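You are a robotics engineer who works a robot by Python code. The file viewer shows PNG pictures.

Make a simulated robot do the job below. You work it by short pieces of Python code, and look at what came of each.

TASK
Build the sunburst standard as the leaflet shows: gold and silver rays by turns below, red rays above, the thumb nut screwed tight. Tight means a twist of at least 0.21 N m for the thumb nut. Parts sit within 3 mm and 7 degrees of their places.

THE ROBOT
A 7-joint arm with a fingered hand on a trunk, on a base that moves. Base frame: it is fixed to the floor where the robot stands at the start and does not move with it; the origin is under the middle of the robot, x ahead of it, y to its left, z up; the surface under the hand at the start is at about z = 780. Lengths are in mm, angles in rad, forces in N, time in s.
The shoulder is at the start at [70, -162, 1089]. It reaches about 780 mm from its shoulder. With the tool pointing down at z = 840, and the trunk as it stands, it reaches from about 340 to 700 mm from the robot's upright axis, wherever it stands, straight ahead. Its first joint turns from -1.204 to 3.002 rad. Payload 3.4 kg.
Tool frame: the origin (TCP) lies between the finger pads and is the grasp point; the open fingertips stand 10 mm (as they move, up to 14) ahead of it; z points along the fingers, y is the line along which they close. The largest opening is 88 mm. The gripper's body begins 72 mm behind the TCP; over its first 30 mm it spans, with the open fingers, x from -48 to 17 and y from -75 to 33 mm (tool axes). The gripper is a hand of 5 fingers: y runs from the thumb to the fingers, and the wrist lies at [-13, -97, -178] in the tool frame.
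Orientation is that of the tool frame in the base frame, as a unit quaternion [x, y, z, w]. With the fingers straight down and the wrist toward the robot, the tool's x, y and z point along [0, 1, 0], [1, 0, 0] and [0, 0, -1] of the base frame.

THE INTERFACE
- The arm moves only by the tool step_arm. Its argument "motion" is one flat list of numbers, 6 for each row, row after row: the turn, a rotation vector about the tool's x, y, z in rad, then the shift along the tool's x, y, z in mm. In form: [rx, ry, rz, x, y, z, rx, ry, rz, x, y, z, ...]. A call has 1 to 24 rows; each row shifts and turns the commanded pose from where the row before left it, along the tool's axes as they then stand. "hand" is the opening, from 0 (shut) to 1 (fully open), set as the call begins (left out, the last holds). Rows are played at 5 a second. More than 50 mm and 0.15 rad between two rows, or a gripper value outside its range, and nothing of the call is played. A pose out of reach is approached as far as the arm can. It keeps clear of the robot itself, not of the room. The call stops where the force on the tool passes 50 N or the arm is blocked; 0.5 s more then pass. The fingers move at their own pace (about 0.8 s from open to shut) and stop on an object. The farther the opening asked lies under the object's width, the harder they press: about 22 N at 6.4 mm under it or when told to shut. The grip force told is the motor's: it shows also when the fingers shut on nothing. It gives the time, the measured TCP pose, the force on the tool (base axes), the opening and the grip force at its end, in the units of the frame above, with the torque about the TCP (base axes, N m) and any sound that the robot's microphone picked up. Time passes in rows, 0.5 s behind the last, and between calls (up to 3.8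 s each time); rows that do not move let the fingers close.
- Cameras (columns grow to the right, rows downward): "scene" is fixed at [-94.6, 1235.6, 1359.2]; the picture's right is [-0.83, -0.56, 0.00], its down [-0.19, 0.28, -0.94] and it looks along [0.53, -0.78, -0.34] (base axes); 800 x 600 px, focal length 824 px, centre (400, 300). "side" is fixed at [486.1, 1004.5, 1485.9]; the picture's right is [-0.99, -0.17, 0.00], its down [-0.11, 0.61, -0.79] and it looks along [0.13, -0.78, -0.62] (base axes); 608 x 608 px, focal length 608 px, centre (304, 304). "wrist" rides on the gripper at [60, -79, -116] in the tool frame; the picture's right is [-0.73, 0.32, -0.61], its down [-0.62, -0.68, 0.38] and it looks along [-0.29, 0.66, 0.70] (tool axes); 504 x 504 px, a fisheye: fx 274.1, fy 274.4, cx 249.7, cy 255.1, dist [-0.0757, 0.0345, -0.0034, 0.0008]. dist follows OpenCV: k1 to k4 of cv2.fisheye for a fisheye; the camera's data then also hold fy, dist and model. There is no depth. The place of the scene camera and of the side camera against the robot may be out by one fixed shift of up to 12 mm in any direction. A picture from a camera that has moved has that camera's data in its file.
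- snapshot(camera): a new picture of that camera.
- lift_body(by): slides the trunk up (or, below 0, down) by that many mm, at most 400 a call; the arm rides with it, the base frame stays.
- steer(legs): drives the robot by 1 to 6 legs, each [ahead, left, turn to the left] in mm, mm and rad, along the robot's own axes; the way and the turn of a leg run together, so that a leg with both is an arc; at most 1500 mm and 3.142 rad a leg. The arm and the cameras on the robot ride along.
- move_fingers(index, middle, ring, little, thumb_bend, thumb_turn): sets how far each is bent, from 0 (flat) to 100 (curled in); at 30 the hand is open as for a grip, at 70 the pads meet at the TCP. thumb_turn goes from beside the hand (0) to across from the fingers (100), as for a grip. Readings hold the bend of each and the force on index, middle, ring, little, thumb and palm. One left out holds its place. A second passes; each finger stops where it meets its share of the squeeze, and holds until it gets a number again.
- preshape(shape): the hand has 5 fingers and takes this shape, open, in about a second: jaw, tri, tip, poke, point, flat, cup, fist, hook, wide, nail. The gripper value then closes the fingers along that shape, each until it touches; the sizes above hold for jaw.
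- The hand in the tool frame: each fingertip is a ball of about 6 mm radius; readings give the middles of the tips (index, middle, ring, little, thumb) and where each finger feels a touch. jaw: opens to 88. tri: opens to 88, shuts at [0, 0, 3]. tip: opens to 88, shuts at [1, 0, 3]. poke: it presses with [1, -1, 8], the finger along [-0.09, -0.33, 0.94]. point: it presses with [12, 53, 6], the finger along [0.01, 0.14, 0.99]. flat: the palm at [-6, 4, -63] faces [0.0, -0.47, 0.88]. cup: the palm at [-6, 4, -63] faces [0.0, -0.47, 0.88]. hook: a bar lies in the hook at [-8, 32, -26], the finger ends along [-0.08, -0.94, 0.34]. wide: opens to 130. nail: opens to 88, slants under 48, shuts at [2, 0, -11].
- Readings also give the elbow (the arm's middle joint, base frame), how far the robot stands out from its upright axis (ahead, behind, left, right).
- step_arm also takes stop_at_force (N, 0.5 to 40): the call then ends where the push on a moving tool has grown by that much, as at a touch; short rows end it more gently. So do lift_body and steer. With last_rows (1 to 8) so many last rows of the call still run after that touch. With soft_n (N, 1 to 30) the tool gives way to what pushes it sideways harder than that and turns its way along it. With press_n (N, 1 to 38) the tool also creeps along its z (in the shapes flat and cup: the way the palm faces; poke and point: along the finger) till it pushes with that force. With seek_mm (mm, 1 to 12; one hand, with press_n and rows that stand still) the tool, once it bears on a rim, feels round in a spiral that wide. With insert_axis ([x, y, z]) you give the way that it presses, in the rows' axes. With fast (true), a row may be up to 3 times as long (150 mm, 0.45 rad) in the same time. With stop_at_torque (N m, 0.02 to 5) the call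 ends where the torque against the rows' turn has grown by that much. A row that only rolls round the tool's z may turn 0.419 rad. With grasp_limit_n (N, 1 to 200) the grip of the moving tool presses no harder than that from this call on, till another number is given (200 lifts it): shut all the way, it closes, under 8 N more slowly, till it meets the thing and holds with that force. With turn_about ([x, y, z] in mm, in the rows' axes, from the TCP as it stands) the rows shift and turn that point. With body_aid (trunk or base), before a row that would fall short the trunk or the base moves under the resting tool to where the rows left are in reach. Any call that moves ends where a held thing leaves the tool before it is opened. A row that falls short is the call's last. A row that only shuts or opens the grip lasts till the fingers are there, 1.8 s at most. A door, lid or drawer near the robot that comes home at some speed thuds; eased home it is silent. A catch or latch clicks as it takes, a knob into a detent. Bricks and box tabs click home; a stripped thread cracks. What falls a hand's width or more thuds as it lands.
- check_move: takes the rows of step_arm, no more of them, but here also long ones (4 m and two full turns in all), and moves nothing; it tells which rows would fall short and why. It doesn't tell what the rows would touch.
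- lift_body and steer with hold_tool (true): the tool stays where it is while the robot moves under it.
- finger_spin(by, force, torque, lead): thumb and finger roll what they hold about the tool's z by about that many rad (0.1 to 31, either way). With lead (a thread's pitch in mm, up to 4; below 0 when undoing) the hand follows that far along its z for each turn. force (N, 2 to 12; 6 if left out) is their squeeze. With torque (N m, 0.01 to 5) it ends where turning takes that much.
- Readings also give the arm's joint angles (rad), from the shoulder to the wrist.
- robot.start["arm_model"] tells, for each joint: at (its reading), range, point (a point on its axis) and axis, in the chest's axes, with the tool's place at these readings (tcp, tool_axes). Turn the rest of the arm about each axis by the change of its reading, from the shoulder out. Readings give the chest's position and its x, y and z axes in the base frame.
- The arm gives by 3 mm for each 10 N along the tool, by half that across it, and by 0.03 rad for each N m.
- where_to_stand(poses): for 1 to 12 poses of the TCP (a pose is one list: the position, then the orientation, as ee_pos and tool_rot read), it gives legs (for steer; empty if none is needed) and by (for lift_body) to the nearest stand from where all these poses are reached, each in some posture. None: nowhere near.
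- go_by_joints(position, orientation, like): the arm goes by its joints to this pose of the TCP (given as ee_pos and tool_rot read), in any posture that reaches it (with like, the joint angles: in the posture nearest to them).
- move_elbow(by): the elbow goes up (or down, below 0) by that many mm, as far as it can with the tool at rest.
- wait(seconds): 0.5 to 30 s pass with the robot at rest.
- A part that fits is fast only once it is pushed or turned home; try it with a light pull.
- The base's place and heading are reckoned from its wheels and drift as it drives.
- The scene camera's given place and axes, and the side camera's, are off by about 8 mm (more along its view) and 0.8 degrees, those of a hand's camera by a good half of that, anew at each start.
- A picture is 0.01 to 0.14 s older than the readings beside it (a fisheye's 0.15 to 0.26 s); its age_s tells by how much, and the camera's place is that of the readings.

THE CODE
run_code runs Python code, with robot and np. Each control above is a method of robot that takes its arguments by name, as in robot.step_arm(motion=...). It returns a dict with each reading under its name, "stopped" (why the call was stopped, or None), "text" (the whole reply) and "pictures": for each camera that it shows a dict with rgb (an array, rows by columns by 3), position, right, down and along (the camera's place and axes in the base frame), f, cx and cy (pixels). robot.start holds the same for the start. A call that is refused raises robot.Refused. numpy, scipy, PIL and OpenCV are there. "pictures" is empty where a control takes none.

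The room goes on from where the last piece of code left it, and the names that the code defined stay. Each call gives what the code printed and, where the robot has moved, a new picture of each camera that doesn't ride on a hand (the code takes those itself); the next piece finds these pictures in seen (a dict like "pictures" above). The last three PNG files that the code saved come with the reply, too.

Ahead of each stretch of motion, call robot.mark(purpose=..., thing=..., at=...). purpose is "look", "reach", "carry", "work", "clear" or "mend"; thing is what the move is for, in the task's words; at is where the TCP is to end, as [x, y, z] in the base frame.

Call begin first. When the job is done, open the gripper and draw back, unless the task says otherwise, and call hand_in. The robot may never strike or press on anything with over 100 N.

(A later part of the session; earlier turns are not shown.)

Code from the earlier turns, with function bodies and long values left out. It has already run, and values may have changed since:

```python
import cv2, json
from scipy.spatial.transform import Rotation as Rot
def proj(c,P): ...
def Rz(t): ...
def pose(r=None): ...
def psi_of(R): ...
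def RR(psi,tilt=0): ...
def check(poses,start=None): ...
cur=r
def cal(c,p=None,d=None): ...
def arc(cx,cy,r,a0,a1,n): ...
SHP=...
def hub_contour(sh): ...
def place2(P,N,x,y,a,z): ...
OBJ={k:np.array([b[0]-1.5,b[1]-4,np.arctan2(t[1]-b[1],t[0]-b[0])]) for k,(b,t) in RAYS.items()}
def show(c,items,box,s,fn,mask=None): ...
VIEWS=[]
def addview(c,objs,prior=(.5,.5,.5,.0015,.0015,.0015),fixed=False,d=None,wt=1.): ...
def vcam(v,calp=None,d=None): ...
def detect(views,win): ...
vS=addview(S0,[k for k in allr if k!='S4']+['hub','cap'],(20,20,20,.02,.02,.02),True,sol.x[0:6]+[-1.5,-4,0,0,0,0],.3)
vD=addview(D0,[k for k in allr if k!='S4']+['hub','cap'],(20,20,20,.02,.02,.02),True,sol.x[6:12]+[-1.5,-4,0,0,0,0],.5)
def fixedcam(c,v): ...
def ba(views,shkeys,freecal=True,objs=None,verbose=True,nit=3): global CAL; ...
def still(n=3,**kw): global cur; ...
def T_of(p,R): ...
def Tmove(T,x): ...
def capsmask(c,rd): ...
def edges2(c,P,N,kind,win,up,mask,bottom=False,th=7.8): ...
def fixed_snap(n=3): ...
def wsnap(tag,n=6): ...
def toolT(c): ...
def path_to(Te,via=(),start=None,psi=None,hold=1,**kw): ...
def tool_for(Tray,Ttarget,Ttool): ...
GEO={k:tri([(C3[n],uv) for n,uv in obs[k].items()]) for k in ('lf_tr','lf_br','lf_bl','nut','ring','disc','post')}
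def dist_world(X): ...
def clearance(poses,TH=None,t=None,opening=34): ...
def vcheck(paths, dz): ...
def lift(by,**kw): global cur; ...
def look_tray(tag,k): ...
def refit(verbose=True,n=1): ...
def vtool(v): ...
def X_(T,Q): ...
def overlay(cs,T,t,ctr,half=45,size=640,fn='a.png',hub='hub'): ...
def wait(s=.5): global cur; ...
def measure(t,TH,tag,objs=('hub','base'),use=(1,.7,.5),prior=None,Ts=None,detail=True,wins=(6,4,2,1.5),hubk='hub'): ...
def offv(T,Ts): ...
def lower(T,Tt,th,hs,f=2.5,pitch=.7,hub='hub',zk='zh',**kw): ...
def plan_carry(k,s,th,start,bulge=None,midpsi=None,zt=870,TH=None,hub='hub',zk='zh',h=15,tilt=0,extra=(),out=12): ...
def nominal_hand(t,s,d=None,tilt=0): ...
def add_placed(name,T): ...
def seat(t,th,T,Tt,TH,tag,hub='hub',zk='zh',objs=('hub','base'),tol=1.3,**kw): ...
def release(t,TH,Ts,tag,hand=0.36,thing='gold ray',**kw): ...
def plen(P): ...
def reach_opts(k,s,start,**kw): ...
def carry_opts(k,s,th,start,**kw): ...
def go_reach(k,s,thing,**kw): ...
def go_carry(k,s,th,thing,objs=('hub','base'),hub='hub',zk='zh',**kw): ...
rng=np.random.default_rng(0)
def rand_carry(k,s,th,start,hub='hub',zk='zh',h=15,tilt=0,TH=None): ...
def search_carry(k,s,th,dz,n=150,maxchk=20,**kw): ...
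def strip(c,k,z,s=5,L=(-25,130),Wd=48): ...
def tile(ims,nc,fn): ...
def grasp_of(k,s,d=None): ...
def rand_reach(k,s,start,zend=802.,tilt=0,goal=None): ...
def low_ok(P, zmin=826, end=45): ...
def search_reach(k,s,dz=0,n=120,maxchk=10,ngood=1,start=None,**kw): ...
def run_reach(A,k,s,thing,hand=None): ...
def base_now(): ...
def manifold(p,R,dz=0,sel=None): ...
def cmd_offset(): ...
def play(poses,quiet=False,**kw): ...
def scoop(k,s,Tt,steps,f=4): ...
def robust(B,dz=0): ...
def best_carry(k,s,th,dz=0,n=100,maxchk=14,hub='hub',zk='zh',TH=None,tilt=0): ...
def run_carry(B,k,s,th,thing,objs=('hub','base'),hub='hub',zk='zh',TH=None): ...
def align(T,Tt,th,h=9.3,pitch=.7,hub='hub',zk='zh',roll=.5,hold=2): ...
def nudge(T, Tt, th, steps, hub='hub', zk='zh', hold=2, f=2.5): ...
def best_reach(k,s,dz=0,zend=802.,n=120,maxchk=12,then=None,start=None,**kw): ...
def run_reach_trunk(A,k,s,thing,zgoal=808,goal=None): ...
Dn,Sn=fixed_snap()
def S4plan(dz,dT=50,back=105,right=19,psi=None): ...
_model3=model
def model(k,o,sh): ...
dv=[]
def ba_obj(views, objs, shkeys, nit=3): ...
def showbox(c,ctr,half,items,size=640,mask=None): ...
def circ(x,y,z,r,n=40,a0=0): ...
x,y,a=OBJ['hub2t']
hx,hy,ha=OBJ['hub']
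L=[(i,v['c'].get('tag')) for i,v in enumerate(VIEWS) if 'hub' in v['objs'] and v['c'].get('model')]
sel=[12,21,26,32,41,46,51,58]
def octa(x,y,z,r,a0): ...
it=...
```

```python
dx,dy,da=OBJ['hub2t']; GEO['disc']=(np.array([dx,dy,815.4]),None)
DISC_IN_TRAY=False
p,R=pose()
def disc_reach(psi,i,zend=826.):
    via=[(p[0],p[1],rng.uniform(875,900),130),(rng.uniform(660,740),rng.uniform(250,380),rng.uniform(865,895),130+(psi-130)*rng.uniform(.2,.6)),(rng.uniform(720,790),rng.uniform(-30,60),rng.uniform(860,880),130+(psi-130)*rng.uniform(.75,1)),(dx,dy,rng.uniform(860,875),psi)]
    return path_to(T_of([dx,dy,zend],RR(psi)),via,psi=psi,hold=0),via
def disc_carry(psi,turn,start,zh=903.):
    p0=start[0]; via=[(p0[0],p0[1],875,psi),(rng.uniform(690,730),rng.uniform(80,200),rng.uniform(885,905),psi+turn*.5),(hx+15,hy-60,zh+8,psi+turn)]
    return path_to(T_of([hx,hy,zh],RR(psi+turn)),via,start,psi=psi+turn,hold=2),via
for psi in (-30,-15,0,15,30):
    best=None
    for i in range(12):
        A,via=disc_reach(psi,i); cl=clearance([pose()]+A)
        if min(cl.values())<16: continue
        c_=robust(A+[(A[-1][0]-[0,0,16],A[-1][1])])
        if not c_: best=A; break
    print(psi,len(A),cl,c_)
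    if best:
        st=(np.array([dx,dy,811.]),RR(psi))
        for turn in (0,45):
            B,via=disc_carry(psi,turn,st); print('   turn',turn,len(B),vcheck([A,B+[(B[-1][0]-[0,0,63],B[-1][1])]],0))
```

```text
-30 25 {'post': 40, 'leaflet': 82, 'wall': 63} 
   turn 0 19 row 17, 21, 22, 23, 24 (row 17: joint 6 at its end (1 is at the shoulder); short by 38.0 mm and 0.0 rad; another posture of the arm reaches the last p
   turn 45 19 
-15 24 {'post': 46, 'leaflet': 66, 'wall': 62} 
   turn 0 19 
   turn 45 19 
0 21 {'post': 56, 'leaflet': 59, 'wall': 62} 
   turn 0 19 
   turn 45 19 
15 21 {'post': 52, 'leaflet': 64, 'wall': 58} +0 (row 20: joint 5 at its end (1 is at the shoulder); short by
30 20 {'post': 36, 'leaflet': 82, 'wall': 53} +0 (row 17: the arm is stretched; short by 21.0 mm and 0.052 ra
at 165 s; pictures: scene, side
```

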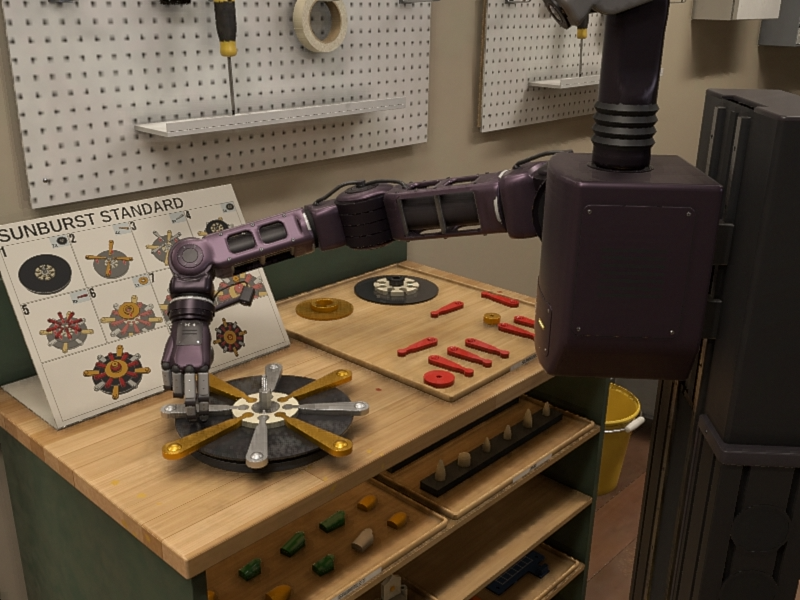

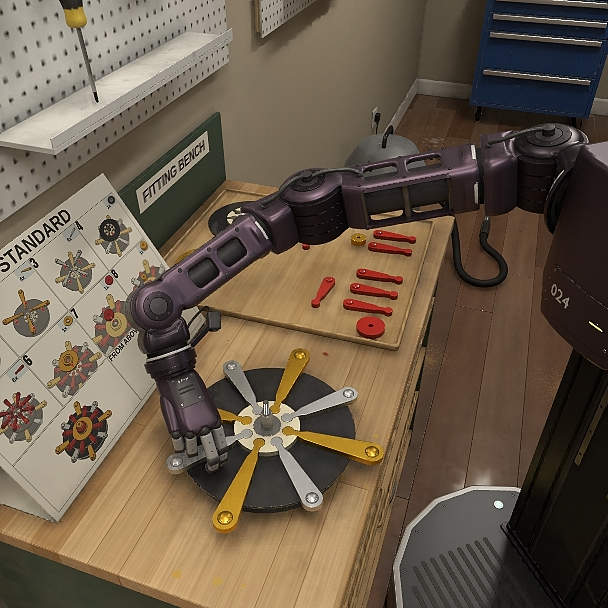

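```python
psiD=-5; C=[]
for i in range(40):
    A,via=disc_reach(psiD,i,zend=828.); cl=clearance([pose()]+A)
    if min(cl.values())>=30: C.append((len(A)+plen(A)/100,A,cl))
C.sort(key=lambda x:x[0])
for sc,A,cl in C:
    c_=robust(A+[(A[-1][0]-[0,0,17],A[-1][1])]); print(round(sc,1),cl,c_)
    if not c_: break
assert not c_
print(np.array([[*q,psi_of(Q)] for q,Q in A]).round(0)[[0,1,2,-4,-3,-2,-1]])
robot.mark(purpose='reach',thing='upper black disc',at=[float(dx),float(dy),811.])
r=play(A+[A[-1]]); assert not r['stopped'] and not r.get('short')
def look_objs(tag,objs,extra=None,prior=(.8,.8,1.2,.002,.002,.002)):
    c=wsnap(tag); v=addview(c,objs,prior=prior)
    if extra is not None: v['mask']=v['mask']|extra(cal(c))
    for win in (4,2,1.5): detect([v],win); ba([v],[],False,objs=[],verbose=False,nit=2)
    print('view d',v['d'][:3].round(2),(v['d'][3:]*1e3).round(1),{j:int((m[2]>0).sum()) for j,m in v['m'].items()})
    return v,vtool(v)
def cylmask(c,x,y,r,z0,z1,grow=2):
    m=np.zeros(c['rgb'].shape[:2],np.uint8); Q=np.vstack([circ(x,y,z,r,24) for z in (z0,z1)]); cv2.fillConvexPoly(m,cv2.convexHull(proj(c,Q).astype(np.int32)),1)
    return cv2.dilate(m,np.ones((2*grow+1,2*grow+1),np.uint8))>0
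v,Tt=look_objs('atDisc',['hub2t'],lambda c:cylmask(c,dx,dy,15.5,799,816)); print(Tt[:3,3].round(1))
it=[(model('hub2t',OBJ['hub2t'],SHP)[0],(255,0,0)),(circ(dx,dy,815.4,15),(0,255,255)),(octa(dx,dy,815.4,8.6,da),(255,255,0))]
showbox(vcam(v),np.array([dx,dy,805.]),60,it,1000).save('a.png')
```

```text
26.8 {'post': 49, 'leaflet': 59, 'wall': 62} 
[[ 700.  516.  841.  129.]
 [ 701.  489.  872.  124.]
 [ 703.  454.  884.  116.]
 [ 788.  -58.  866.    8.]
 [ 786.  -94.  863.   -0.]
 [ 785. -115.  842.   -5.]
 [ 785. -117.  828.   -5.]]
t 170.5 pos [ 783.2 -117.8  829.2] psi -5.11 err [-1.9 -0.6  1.2] [ 0.06 -0.41 -0.11] F [-0.4, 0.4, 0.0] w 41.4 q [ 1.14  1.55 -1.75  0.79  2.33 -0.52 -0.48] zc 1125.4 stopped: None
view d [-0.51  0.12 -0.74] [-0.1  0.9  1.3] {'hub2t': 150}
[ 782.7 -117.6  828.4]
at 171 s; pictures: scene, side, a.png
```

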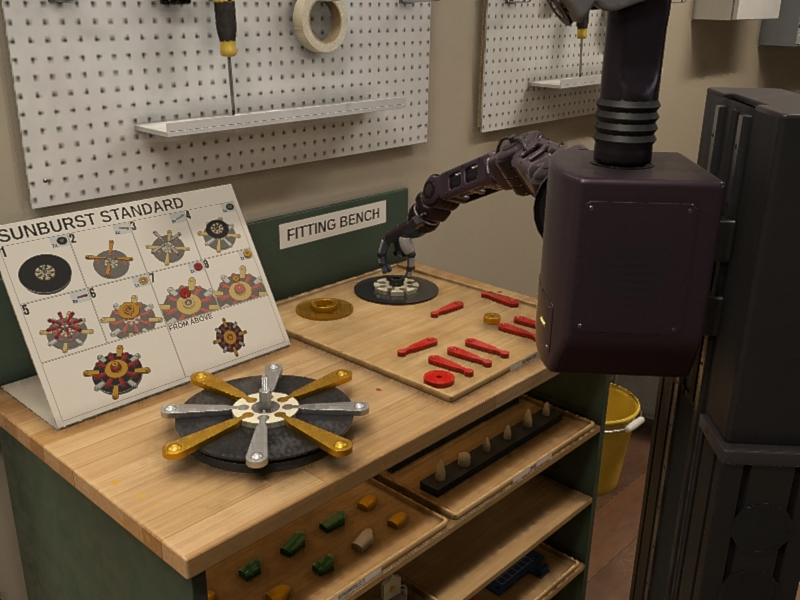

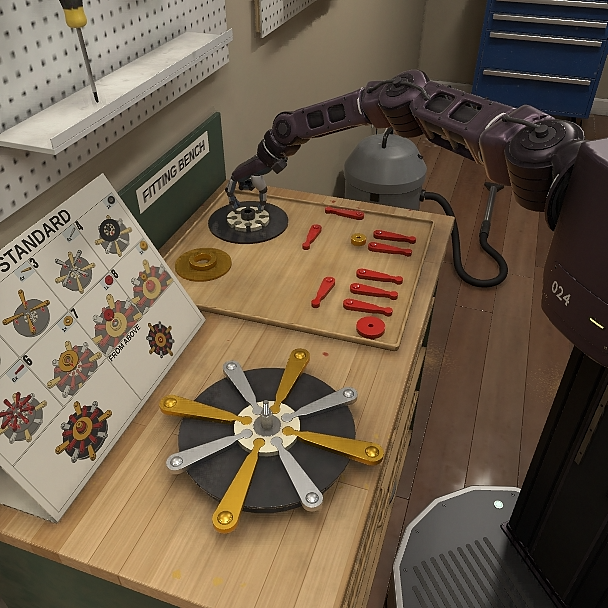

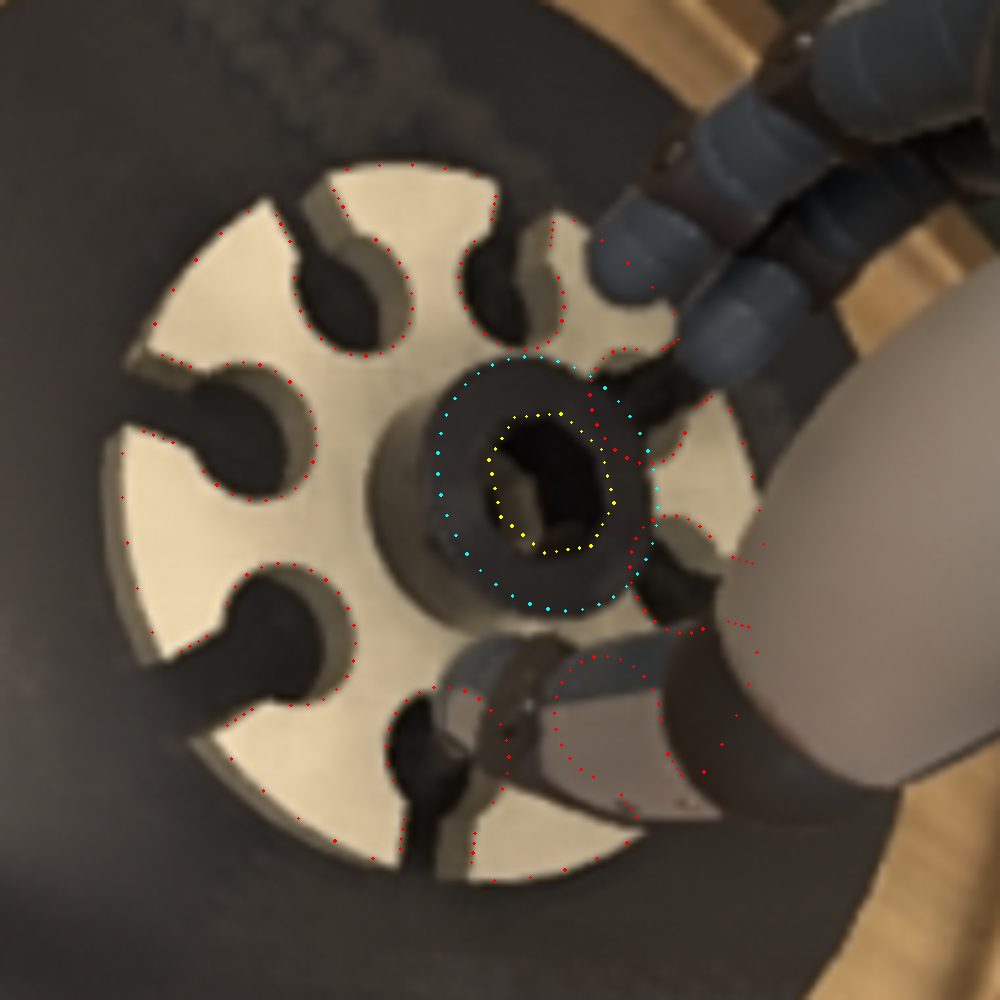

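```python
p,R=pose(); dl=np.array([dx,dy,810.8])-Tt[:3,3]; Rn=RR(psiD)@Tt[:3,:3].T@R
r=play([(p+dl*[1,1,.45],Rn),(p+dl*[1,1,.85],Rn),(p+dl,Rn)])
r=still(4,hand=0,grasp_limit_n=18)
v,Tt=look_objs('gripDisc',['hub2t'],lambda c:cylmask(c,dx,dy,15.5,799,816)); print(Tt[:3,3].round(1))
showbox(vcam(v),np.array([dx,dy,805.]),60,it,1000).save('a.png')
```

```text
t 171.5 pos [ 784.9 -116.7  810.6] psi -5.11 err [-0.8  0.7 -1. ] [-0.21  0.23 -0.02] F [-1.0, -0.6, 0.2] w 41.4 q [ 1.07  1.49 -1.76  0.71  2.48 -0.51 -0.57] zc 1125.4 stopped: None
t 173.2 [785.0, -116.9, 810.3] F [-0.2, 0.1, 0.2] M [0.01, 0.01, -0.01] w 22.6 grip 18.0 [6.5, 8.8, 0.0, 0.0, 15.7, 0.0] tips [[7.0, 17.8, 3.0], [-8.6, 17.1, 3.2], [0.8, -19.2, 1.8]] touch [[5.0, 14.1, 3.3], [-8.2, 13.6, 3.3], None, None, [-1.1, -16.1, 2.3]] None {'mean force': [0.25, 0.16, -0.02]}
view d [-0.04 -0.1  -1.46] [0.  0.4 0.8] {'hub2t': 62}
[ 785.  -116.9  808.8]
at 173 s; pictures: scene, side, a.png
```

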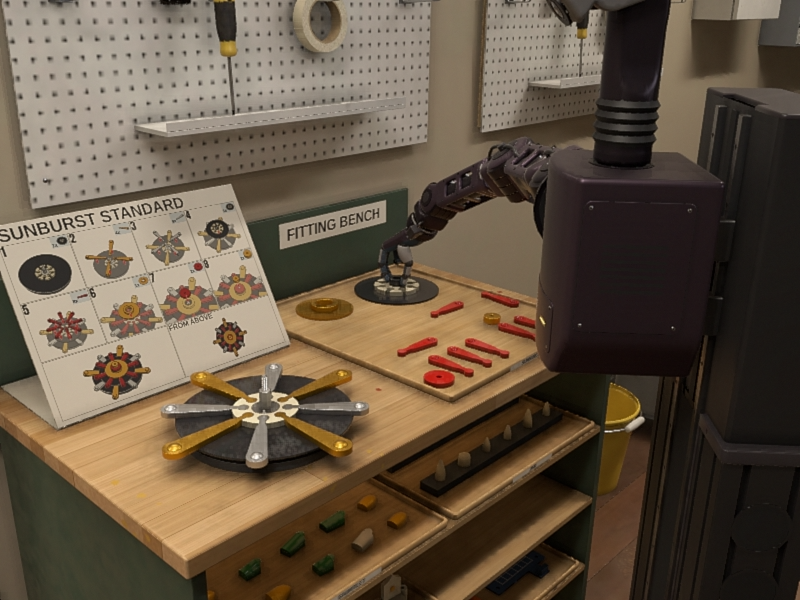

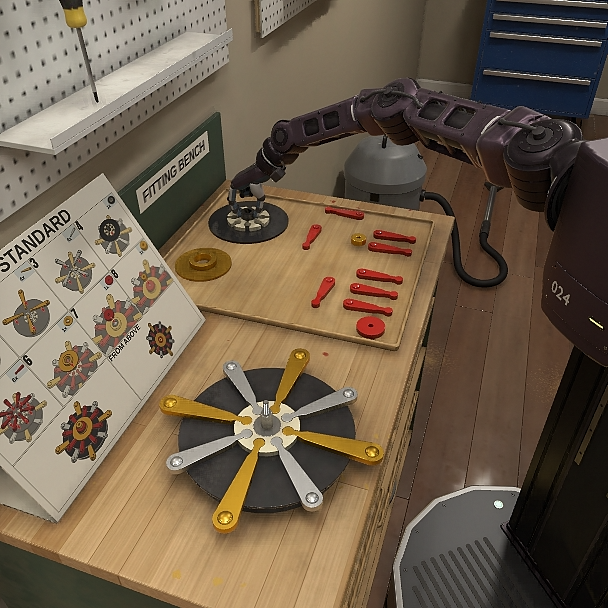

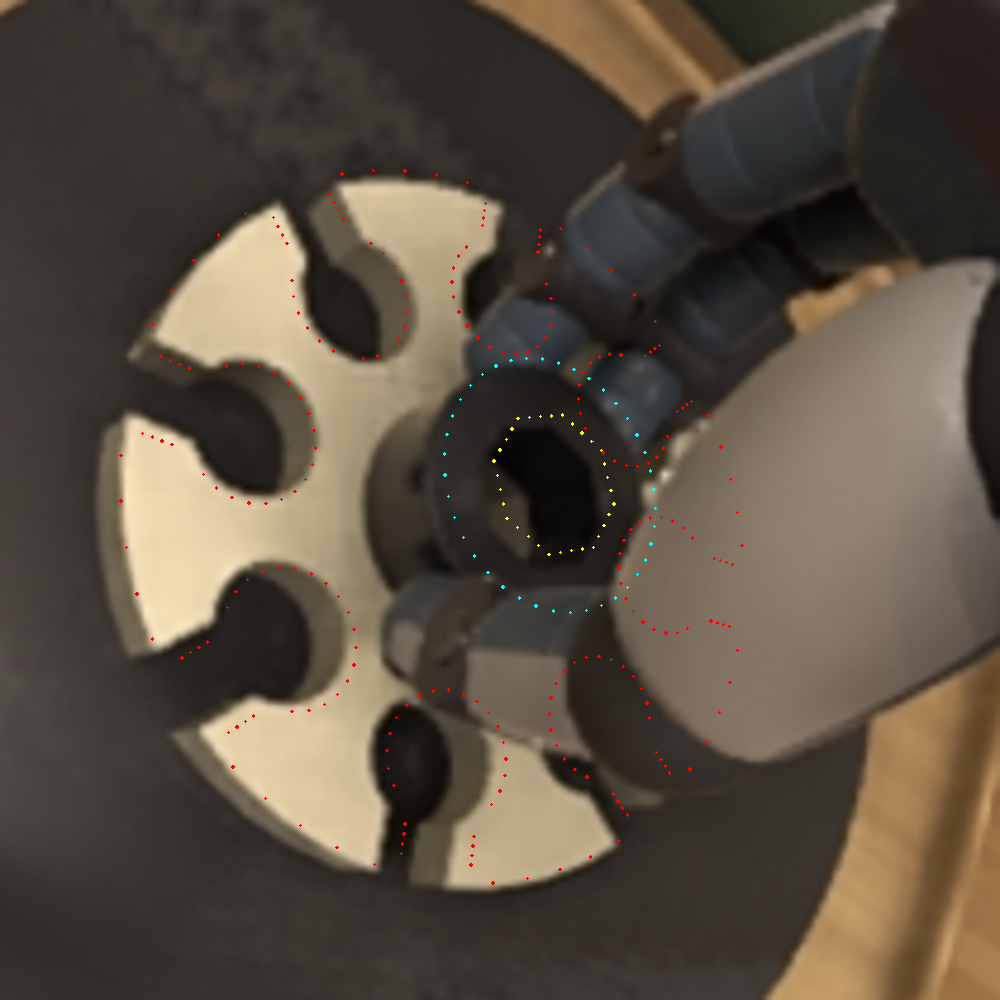

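```python
def clear_pts(poses,Ploc):
    best={}
    for (p0,R0_),(p1,R1) in zip(poses[:-1],poses[1:]):
        for s in (0,.25,.5,.75,1):
            X=(p0+Ploc@R0_.T)*(1-s)+(p1+Ploc@R1.T)*s
            for k,x in dist_world(X).items(): best[k]=min(best.get(k,1e9),x.min())
    return {k:round(float(x)) for k,x in best.items()}
Pd=np.vstack([circ(0,0,24.,r,int(r)+1) for r in np.arange(0,89,4)])
p,R=pose(); st=(p+[0,0,5],R)
via=[(p[0],p[1],870,psiD),(705,120,905,psiD+22),(hx+15,hy-70,911,psiD+43)]
B=[st]+path_to(T_of([hx,hy,904.],RR(psiD+43)),via,st,psi=psiD+43,hold=2,vmax=38)
print(len(B),clear_pts(B,Pd),clearance(B),robust(B+[(B[-1][0]-[0,0,63],B[-1][1])]))
print(np.array([[*q,psi_of(Q)] for q,Q in B]).round(0))
```

```text
22 {'post': 13, 'leaflet': 57, 'wall': 26} {'post': 31, 'leaflet': 109, 'wall': 62} 
[[ 785. -117.  815.   -5.]
 [ 784. -113.  833.   -5.]
 [ 776.  -90.  859.   -3.]
 [ 765.  -59.  874.    0.]
 [ 754.  -26.  883.    3.]
 [ 743.    8.  888.    7.]
 [ 732.   42.  893.   10.]
 [ 721.   76.  897.   13.]
 [ 711.  111.  900.   16.]
 [ 701.  146.  903.   19.]
 [ 692.  181.  905.   21.]
 [ 683.  216.  907.   24.]
 [ 675.  251.  908.   27.]
 [ 667.  286.  909.   30.]
 [ 659.  321.  909.   32.]
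 [ 651.  357.  909.   34.]
 [ 643.  392.  908.   36.]
 [ 635.  427.  907.   37.]
 [ 629.  454.  905.   38.]
 [ 627.  466.  904.   38.]
 [ 627.  466.  904.   38.]
 [ 627.  466.  904.   38.]]
at 173 s; pictures: scene, side
```

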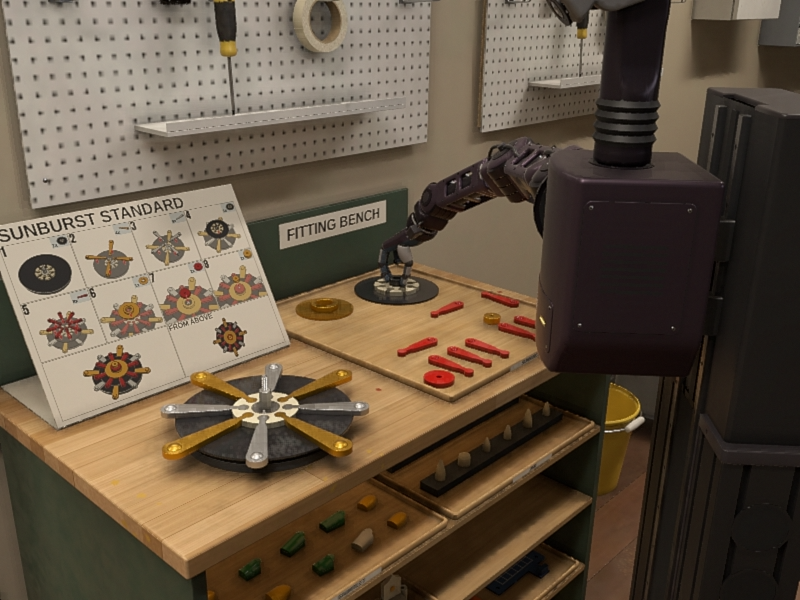

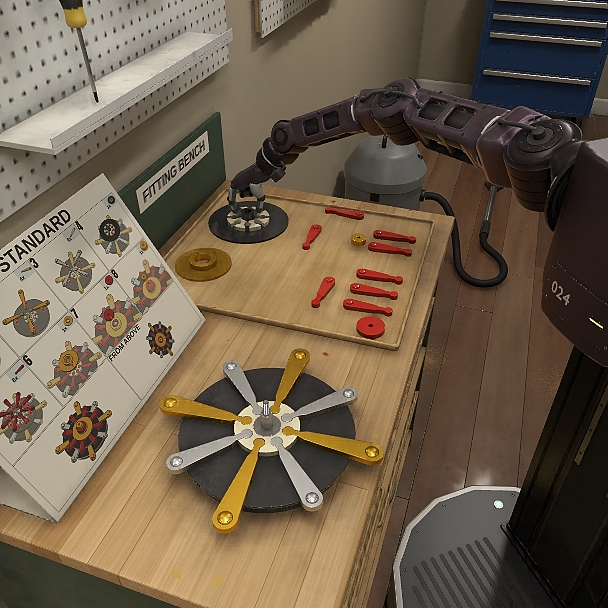

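```python
def fit6m(parts,T0,cams,prior,wins=(5,3,2,1.5),Tp=None):
    # parts: (Pl,Nl,kind,thickness); cams: (camera,mask or list of masks,weight)
    Tp=T0 if Tp is None else Tp; T=T0.copy()
    def dev(T): return np.r_[Tp[:3,:3].T@(T[:3,3]-Tp[:3,3]),Rot.from_matrix(Tp[:3,:3].T@T[:3,:3]).as_rotvec()]
    for win in wins:
        M=[]
        for c,mask,wt in cams:
            for j,(Pl,Nl,kind,th) in enumerate(parts):
                mk=mask(c,T,j) if callable(mask) else mask
                e,n,w=edges2(c,X_(T,Pl),Nl@T[:3,:3].T,kind,win if c.get('model') else max(1.2,win*.5),T[:3,2],mk,False,th); k=w>0
                M.append((c,Pl[k],e[k],n[k],w[k],wt))
        def rs(T): return [((proj(c,X_(T,Q))-e)*n).sum(1)*w if len(Q) else np.zeros(0) for c,Q,e,n,w,wt in M]
        for it in range(4):
            r=np.concatenate(rs(T)); wts=np.concatenate([np.full(len(m[1]),m[5]) for m in M]); sc=np.array([1e-2]*3+[1e-4]*3)
            J=np.array([(np.concatenate(rs(Tmove(T,np.eye(6)[j]*sc[j])))-r)/sc[j] for j in range(6)]).T
            d=dev(T)/prior; Jd=np.array([(dev(Tmove(T,np.eye(6)[j]*sc[j]))/prior-d)/sc[j] for j in range(6)]).T
            wt=wts/(1+(r/max(.4,win/4))**2)/0.6**2; H=J.T@(J*wt[:,None])+Jd.T@Jd
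            T=Tmove(T,-np.linalg.solve(H,J.T@(r*wt)+Jd.T@d))
    info=[(len(r_),round(float(np.median(np.abs(r_))),2) if len(r_) else 0) for r_ in rs(T)]
    return T,np.sqrt(np.diag(np.linalg.inv(H))),info
def loc(PN,z=0.): P,N=PN; return np.c_[P,np.full(len(P),z)],np.c_[N,np.zeros(len(P))]
DPARTS=[(*loc(hub_contour(SHP)),'H',8.5),(*loc(arc(0,0,SHP['Rp'],0,357,120),SHP['zp2t']-SHP['zh2t']),'K',4.)]
def hullmask(c,T,Q,grow=2):
    m=np.zeros(c['rgb'].shape[:2],np.uint8); cv2.fillConvexPoly(m,cv2.convexHull(proj(c,X_(T,Q)).astype(np.int32)),1)
    return cv2.dilate(m,np.ones((2*grow+1,2*grow+1),np.uint8))>0
def cylQ(r,z0,z1): return np.vstack([circ(0,0,z,r,36) for z in (z0,z1)])
def descD(T,zs,a0=0,mod=45):
    n=T[:3,2]; yaw=(np.degrees(np.arctan2(T[1,0],T[0,0])-a0)+mod/2)%mod-mod/2
    return 'dx %.2f dy %.2f height %.2f yaw %.2f lean x %.2f y %.2f'%(T[0,3]-hx,T[1,3]-hy,T[2,3]-zs,yaw,np.degrees(n[0]),np.degrees(n[1]))
PLACED=[k for k in OBJ if k[:2] in('pG','pS')]
ZD=SHP['zh']+13.1; AD=OBJ['hub'][2]+np.pi/8
def measure_disc(TH,tag,first=False):
    c=wsnap(tag); v=addview(c,PLACED+['base'],prior=(.8,.8,.8,.002,.002,.002)); hm=v['mask'].copy(); T0=toolT(c)@TH
    v['mask']=hm|hullmask(cal(c),T0,cylQ(92,-14,0),4)
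    for win in (3,2,1.5): detect([v],win); ba([v],[],False,objs=[],verbose=False,nit=2)
    print('view d',v['d'][:3].round(2),(v['d'][3:]*1e3).round(1),{k:int((m[2]>0).sum()) for k,m in v['m'].items()})
    Dn,Sn=fixed_snap(); cD=fixedcam(Dn,vD); cS=fixedcam(Sn,vS); Tt=vtool(v); T0=Tt@TH
    mk=lambda base:(lambda c,T,j:base|hullmask(c,T,cylQ(15.3,0,15.5),1)|(hullmask(c,T,cylQ(47,-9,0),2) if j else False))
    cams=[(vcam(v),mk(hm),1),(cD,mk(capsmask(cD,cur)),.7),(cS,mk(capsmask(cS,cur)),.5)]; pr=np.array([3,3,3,.08,.08,.1])
    Tw,sd,info=fit6m(DPARTS[:1],T0,cams[:1],pr,wins=(9,7,5,3,2,1.5) if first else (4,2,1.5)); print('  wrist',descD(Tw,ZD,AD),sd[:3].round(2),info)
    Tf,sd,info=fit6m(DPARTS,Tw,cams[1:],pr,wins=(5,3,2,1.5),Tp=T0); print('  fixed',descD(Tf,ZD,AD),sd[:3].round(2),info)
    T,sd,info=fit6m(DPARTS,Tf,cams,pr,wins=(3,2,1.5),Tp=T0); print('  all  ',descD(T,ZD,AD),sd[:3].round(2),info)
    it=[(X_(T,DPARTS[0][0]),(255,0,0)),(X_(T,DPARTS[1][0]),(0,255,0)),(X_(T,octa(0,0,15,8.6,0)),(255,255,0)),(circ(hx,hy,865.2,2.8,16),(0,255,255))]
    tile([showbox(x[0],T[:3,3],60 if i==0 else 100,it) for i,x in enumerate(cams)],3,'a.png')
    THn=np.linalg.inv(Tt)@T; print('  in hand',THn[:3,3].round(1)); return T,Tf,Tt,THn
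TH=np.linalg.inv(T_of(*pose()))@T_of([dx-.5,dy,SHP['zh2t']],Rz(da+np.radians(2)))
via=[(p[0],p[1],870,psiD),(705,120,910,psiD+22),(hx+15,hy-70,918,psiD+43)]
B=[st]+path_to(T_of([hx,hy,906.],RR(psiD+43)),via,st,psi=psiD+43,hold=2,vmax=38); assert not robust(B)
robot.mark(purpose='carry',thing='upper black disc',at=[float(hx),float(hy),841.])
r=play(B); print(r['finger forces'],r.get('touch'),r.get('mean force')); assert not r['stopped'] and not r.get('short')
T,Tf,Tt,TH=measure_disc(TH,'hoverDisc',True)
```

```text
t 178.4 pos [628.4 465.3 905.3] psi 37.90 err [ 1.7 -0.8 -0.7] [ 0.21 -0.1  -0.1 ] F [-0.6, 0.3, -1.2] w 21.9 q [ 1.42  0.95 -1.53  2.19  0.85 -1.27  1.19] zc 1123.7 stopped: None
[6.8, 9.7, 0.0, 0.1, 16.2, 0.0] [[4.7, 13.4, 3.3], [-8.5, 14.8, 3.0], None, None, [-1.4, -15.1, 1.4]] [0.06, -0.22, -1.54]
view d [-0.6   1.74  0.14] [ 2.3  1.1 -2.5] {'pG261': 20, 'pG171': 21, 'pG81': 13, 'pS126': 28, 'pS216': 33, 'base': 31}
  wrist dx 2.29 dy -0.46 height 64.57 yaw -4.63 lean x 0.94 y -0.24 [0.12 0.13 0.22] [(134, 0.08)]
  fixed dx 1.93 dy -1.45 height 64.99 yaw -4.62 lean x 0.65 y -0.10 [0.15 0.22 0.18] [(133, 0.07), (98, 0.09), (121, 0.18), (97, 0.11)]
  all   dx 1.85 dy -0.55 height 65.27 yaw -4.65 lean x 0.91 y -0.28 [0.06 0.07 0.09] [(134, 0.16), (49, 0.73), (136, 0.2), (97, 0.14), (122, 0.3), (93, 0.25)]
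  in hand [-1.8 -0.3 10.6]
at 178 s; pictures: scene, side, a.png
```

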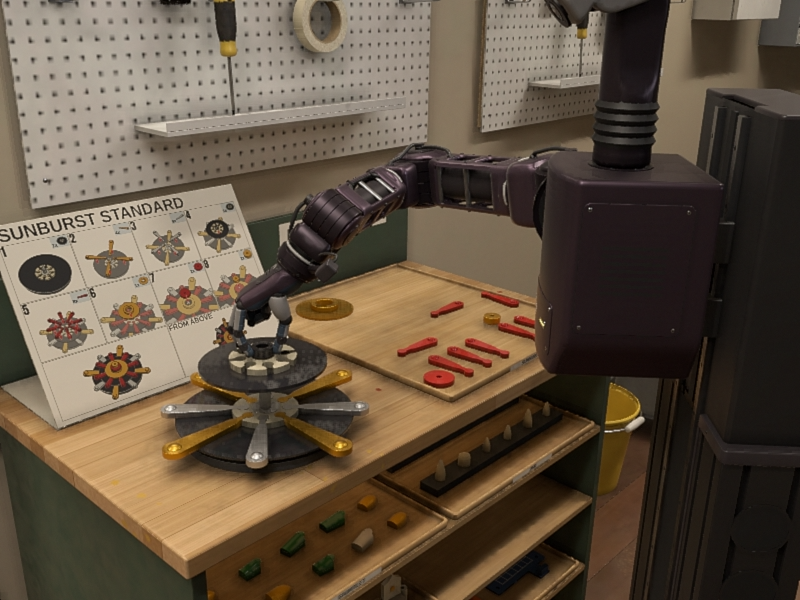

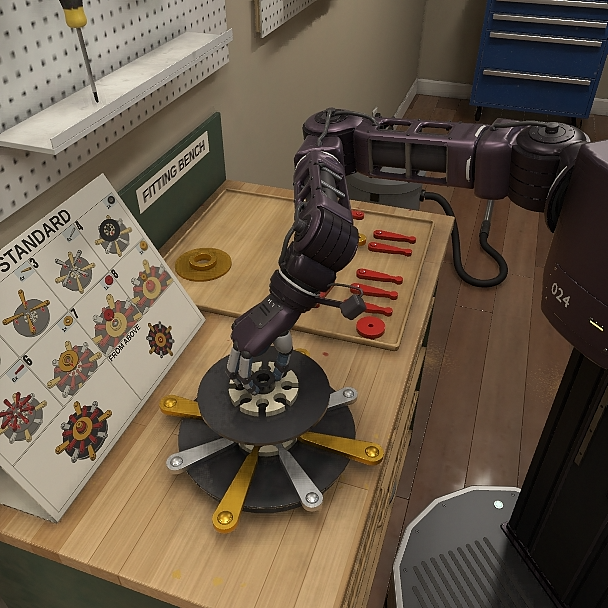

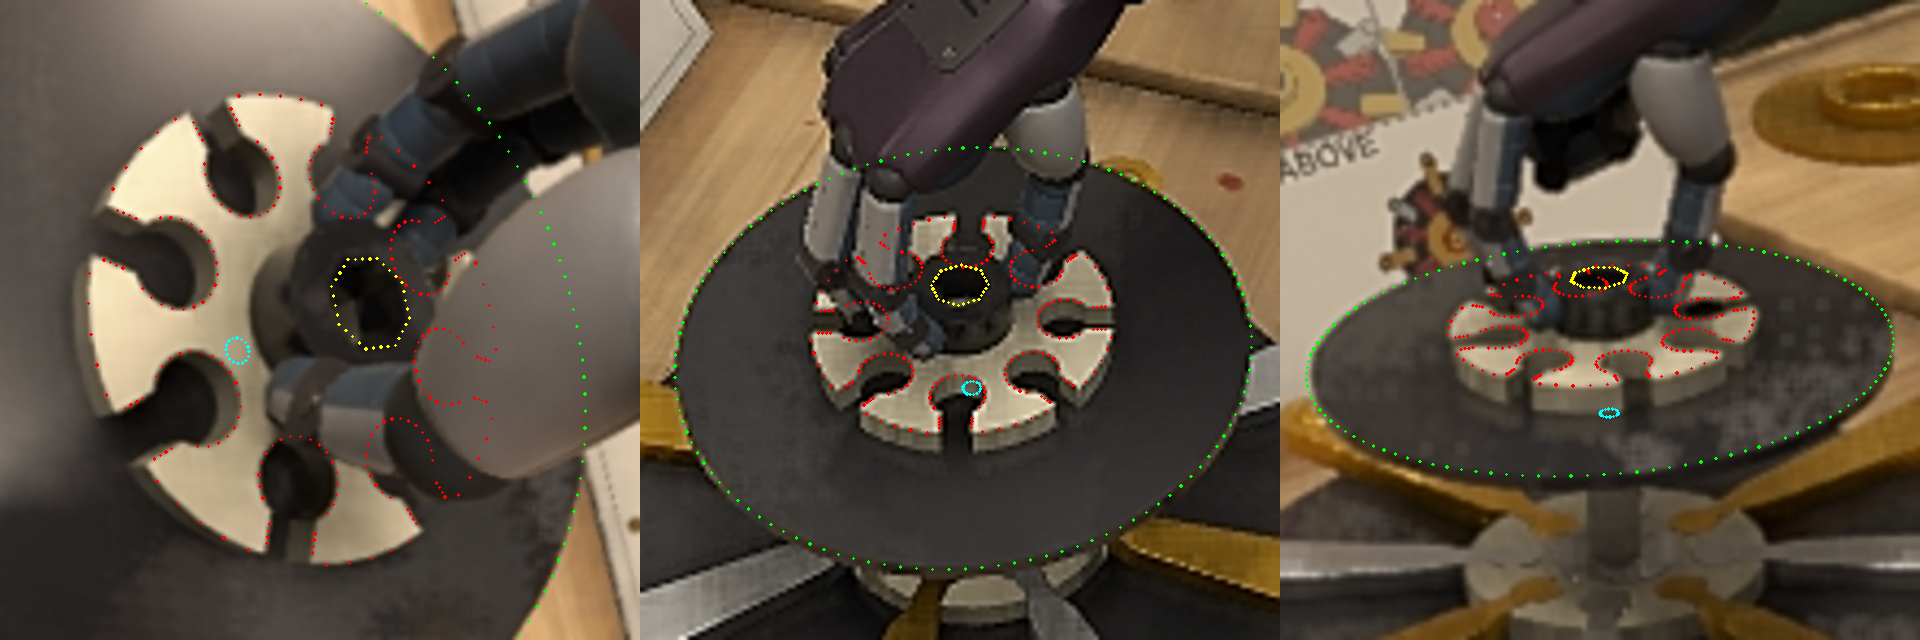

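```python
def disc_T(T,h,dxy=(0,0)):
    a=np.arctan2(T[1,0],T[0,0]); a=AD+np.round((a-AD)/(np.pi/4))*np.pi/4
    return T_of([hx+dxy[0],hy+dxy[1],ZD+h],Rz(a))
def glide(pe,Re,st_):
    p,R=pose(); w=Rot.from_matrix(R.T@Re).as_rotvec()
    return [(p+(pe-p)*[a,a,b],R@Rot.from_rotvec(w*a).as_matrix()) for a,b in st_]
Tm=T.copy(); Tm[:3,3]=(T[:3,3]+Tf[:3,3])/2
pe,Re=tool_for(Tm,disc_T(T,30.5),Tt)
P=glide(pe,Re,((.6,.15),(1,.42),(1,.72),(1,.92),(1,1),(1,1),(1,1))); assert not check(P)
r=play(P); print(r.get('mean force'))
T,Tf,Tt,TH=measure_disc(TH,'Discb')
```

```text
t 179.9 pos [625.5 466.8 871.5] psi 42.46 err [-0.7  0.7  0.9] [-0.27  0.12 -0.09] F [-0.3, -0.3, -1.5] w 21.9 q [ 1.34  0.95 -1.57  2.16  0.76 -1.18  1.13] zc 1123.7 stopped: None
[-0.47, 0.19, -1.62]
view d [-0.09  0.03 -0.8 ] [ 0.4 -0.1 -1.7] {'pG261': 14, 'pG171': 16, 'pG81': 26, 'pS126': 31, 'pS216': 22, 'base': 33}
  wrist dx 0.37 dy -0.83 height 29.95 yaw 0.00 lean x 0.05 y 0.38 [0.12 0.13 0.22] [(135, 0.08)]
  fixed dx 0.21 dy -1.01 height 30.64 yaw 0.18 lean x -0.27 y 0.30 [0.16 0.22 0.2 ] [(127, 0.07), (92, 0.06), (125, 0.16), (80, 0.14)]
  all   dx 0.17 dy -0.87 height 30.39 yaw 0.09 lean x -0.14 y 0.14 [0.05 0.06 0.09] [(134, 0.14), (53, 0.4), (127, 0.13), (93, 0.09), (125, 0.21), (78, 0.15)]
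  in hand [-1.9 -0.1 10.9]
at 180 s; pictures: scene, side, a.png
```

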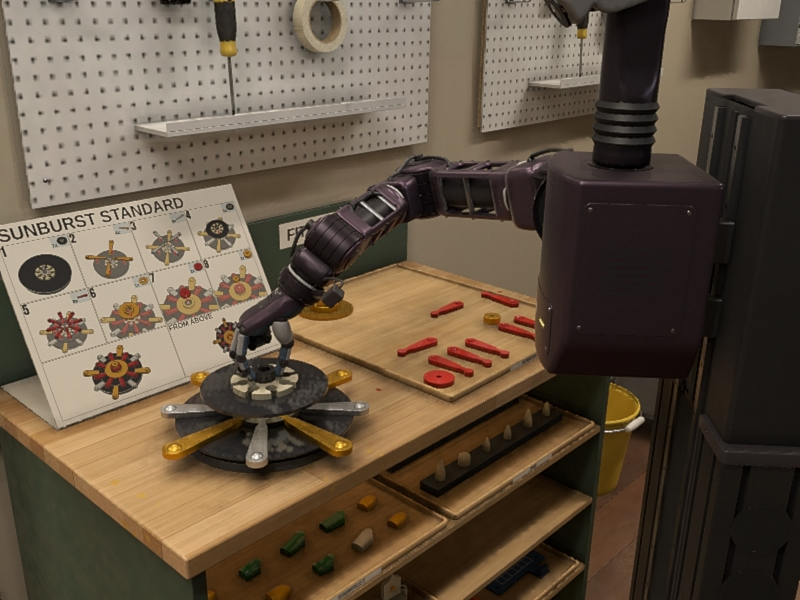

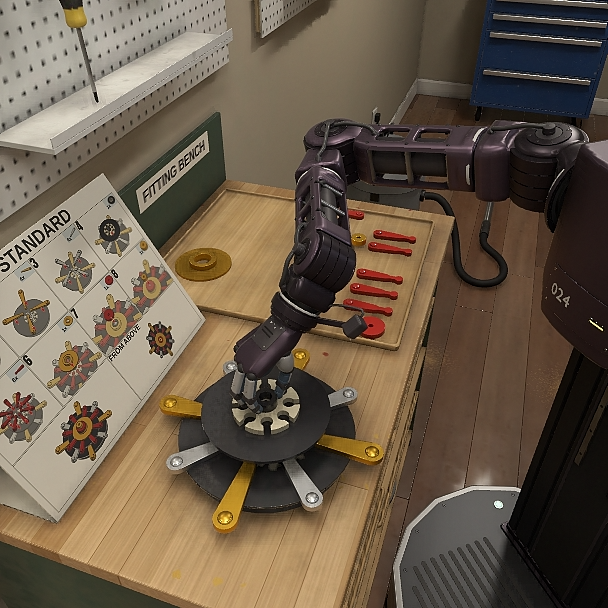

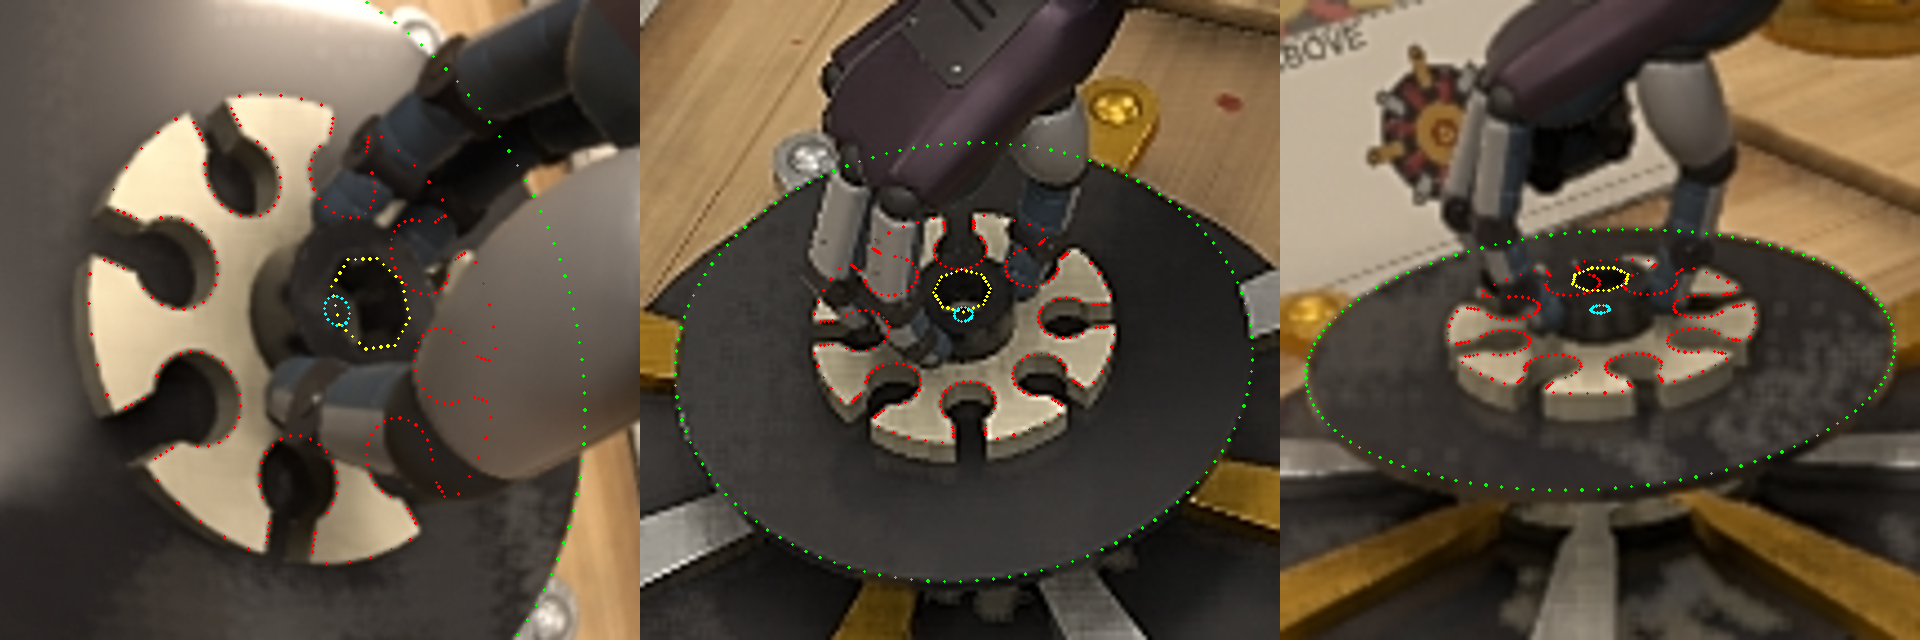

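```python
P=[tool_for(T,disc_T(T,h),Tt) for h in (29.5,28,26,23,18,13,8,4,1.5,-.7)]; P+=[P[-1]]; assert not check(P)
r=play(P,stop_at_force=4); print(r['finger forces'],r.get('mean force'),r.get('sound'))
T,Tf,Tt,TH=measure_disc(TH,'Discdn')
```

```text
t 182.3 pos [625.7 466.1 842.2] psi 42.46 err [ 0.4 -1.5  1.8] [0.11 0.13 0.09] F [1.5, 0.2, 1.3] w 22.1 q [ 1.26  0.94 -1.58  2.13  0.67 -1.13  1.15] zc 1123.7 stopped: None
[7.3, 10.2, 0.0, 0.0, 16.4, 0.0] None None
view d [-0.37  0.68 -1.29] [ 1.9 -1.  -1.2] {'pG261': 15, 'pG171': 12, 'pG81': 35, 'pS126': 34, 'pS216': 15, 'pS306': 26, 'pS36': 19, 'base': 36}
  wrist dx -0.13 dy -0.24 height 0.57 yaw -2.57 lean x 0.30 y -0.14 [0.13 0.13 0.23] [(133, 0.1)]
  fixed dx -0.27 dy -0.24 height 1.03 yaw -2.29 lean x -0.04 y 0.01 [0.16 0.22 0.21] [(129, 0.06), (85, 0.06), (124, 0.18), (95, 0.07)]
  all   dx -0.15 dy -0.26 height 0.72 yaw -2.53 lean x 0.05 y -0.16 [0.05 0.06 0.09] [(132, 0.11), (61, 0.3), (130, 0.15), (85, 0.06), (126, 0.2), (93, 0.09)]
  in hand [-1.4 -0.  10.9]
at 182 s; pictures: scene, side, a.png
```

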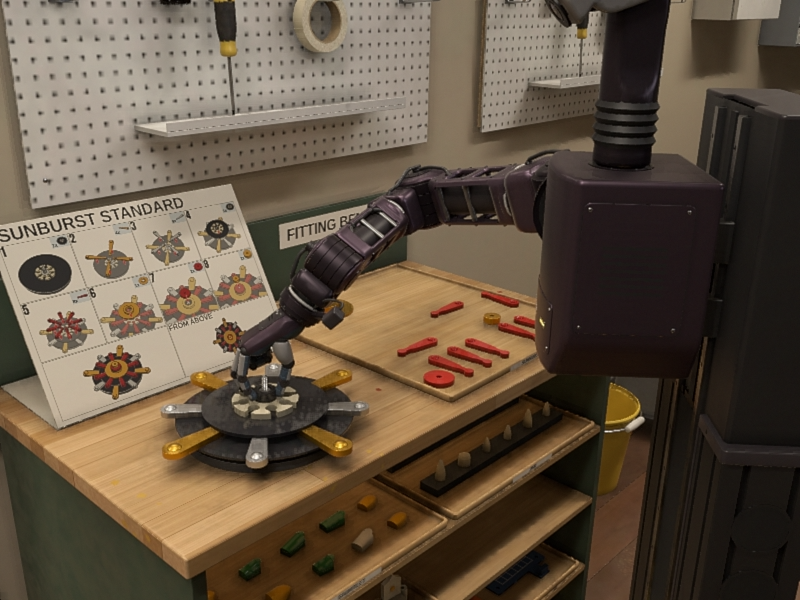

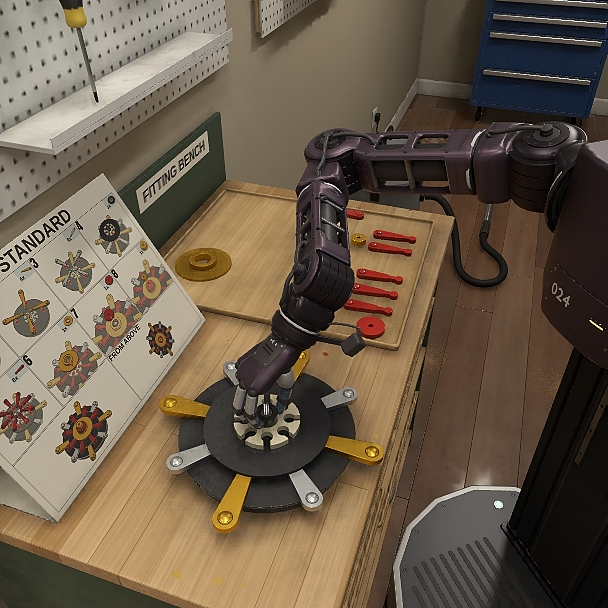

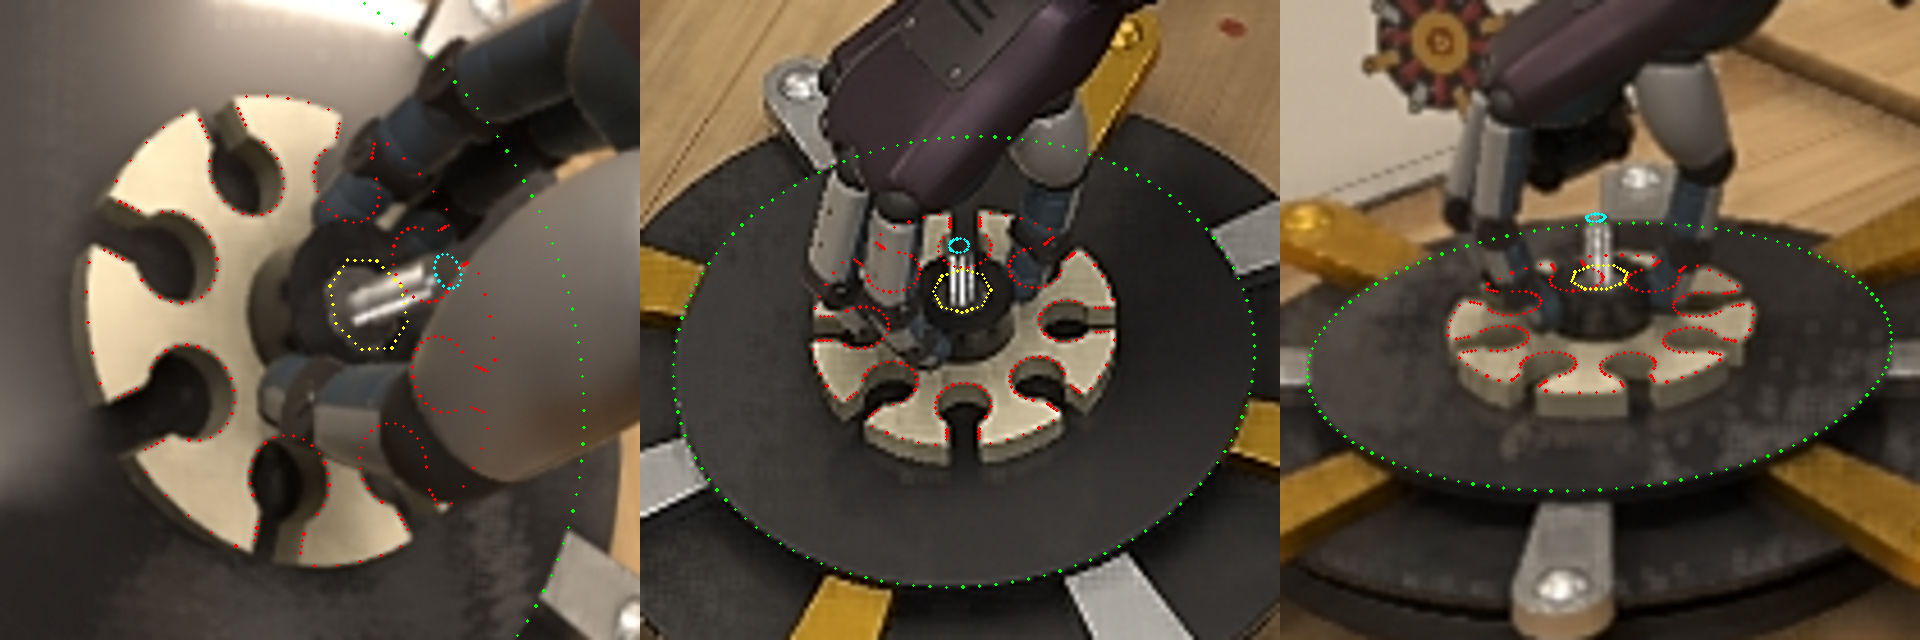

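```python
robot.mark(purpose='work',thing='upper black disc: turn it true',at=[float(hx),float(hy),842.])
Tg=disc_T(T,1.3,(-.15,-.2)); pe,Re=tool_for(T,Tg,Tt)
r=play(glide(pe,Re,((.5,1),(1,1),(1,0),(1,0)))); print(r.get('mean force'))
T,Tf,Tt,TH=measure_disc(TH,'Discturn')
```

```text
t 183.2 pos [625.5 466.2 842.2] psi 44.82 err [-0.1  0.1  0. ] [ 0.05 -0.16 -0.17] F [1.2, 0.6, 1.9] w 22.1 q [ 1.26  0.95 -1.59  2.12  0.69 -1.09  1.1 ] zc 1123.7 stopped: None
None
view d [-0.28  0.81 -1.3 ] [ 1.9 -0.4 -3.8] {'pG261': 13, 'pG171': 13, 'pG81': 32, 'pS126': 33, 'pS216': 14, 'pS306': 27, 'pS36': 15, 'base': 38}
  wrist dx -0.12 dy -0.21 height 0.52 yaw -0.19 lean x 0.29 y -0.29 [0.12 0.12 0.22] [(134, 0.08)]
  fixed dx -0.37 dy 0.03 height 1.08 yaw -0.10 lean x -0.07 y -0.03 [0.17 0.22 0.21] [(125, 0.07), (88, 0.06), (127, 0.15), (94, 0.08)]
  all   dx -0.09 dy -0.22 height 0.59 yaw -0.16 lean x 0.02 y -0.30 [0.05 0.06 0.08] [(134, 0.08), (60, 0.27), (125, 0.13), (88, 0.06), (126, 0.17), (92, 0.07)]
  in hand [-1.5  0.1 11. ]
at 183 s; pictures: scene, side, a.png
```

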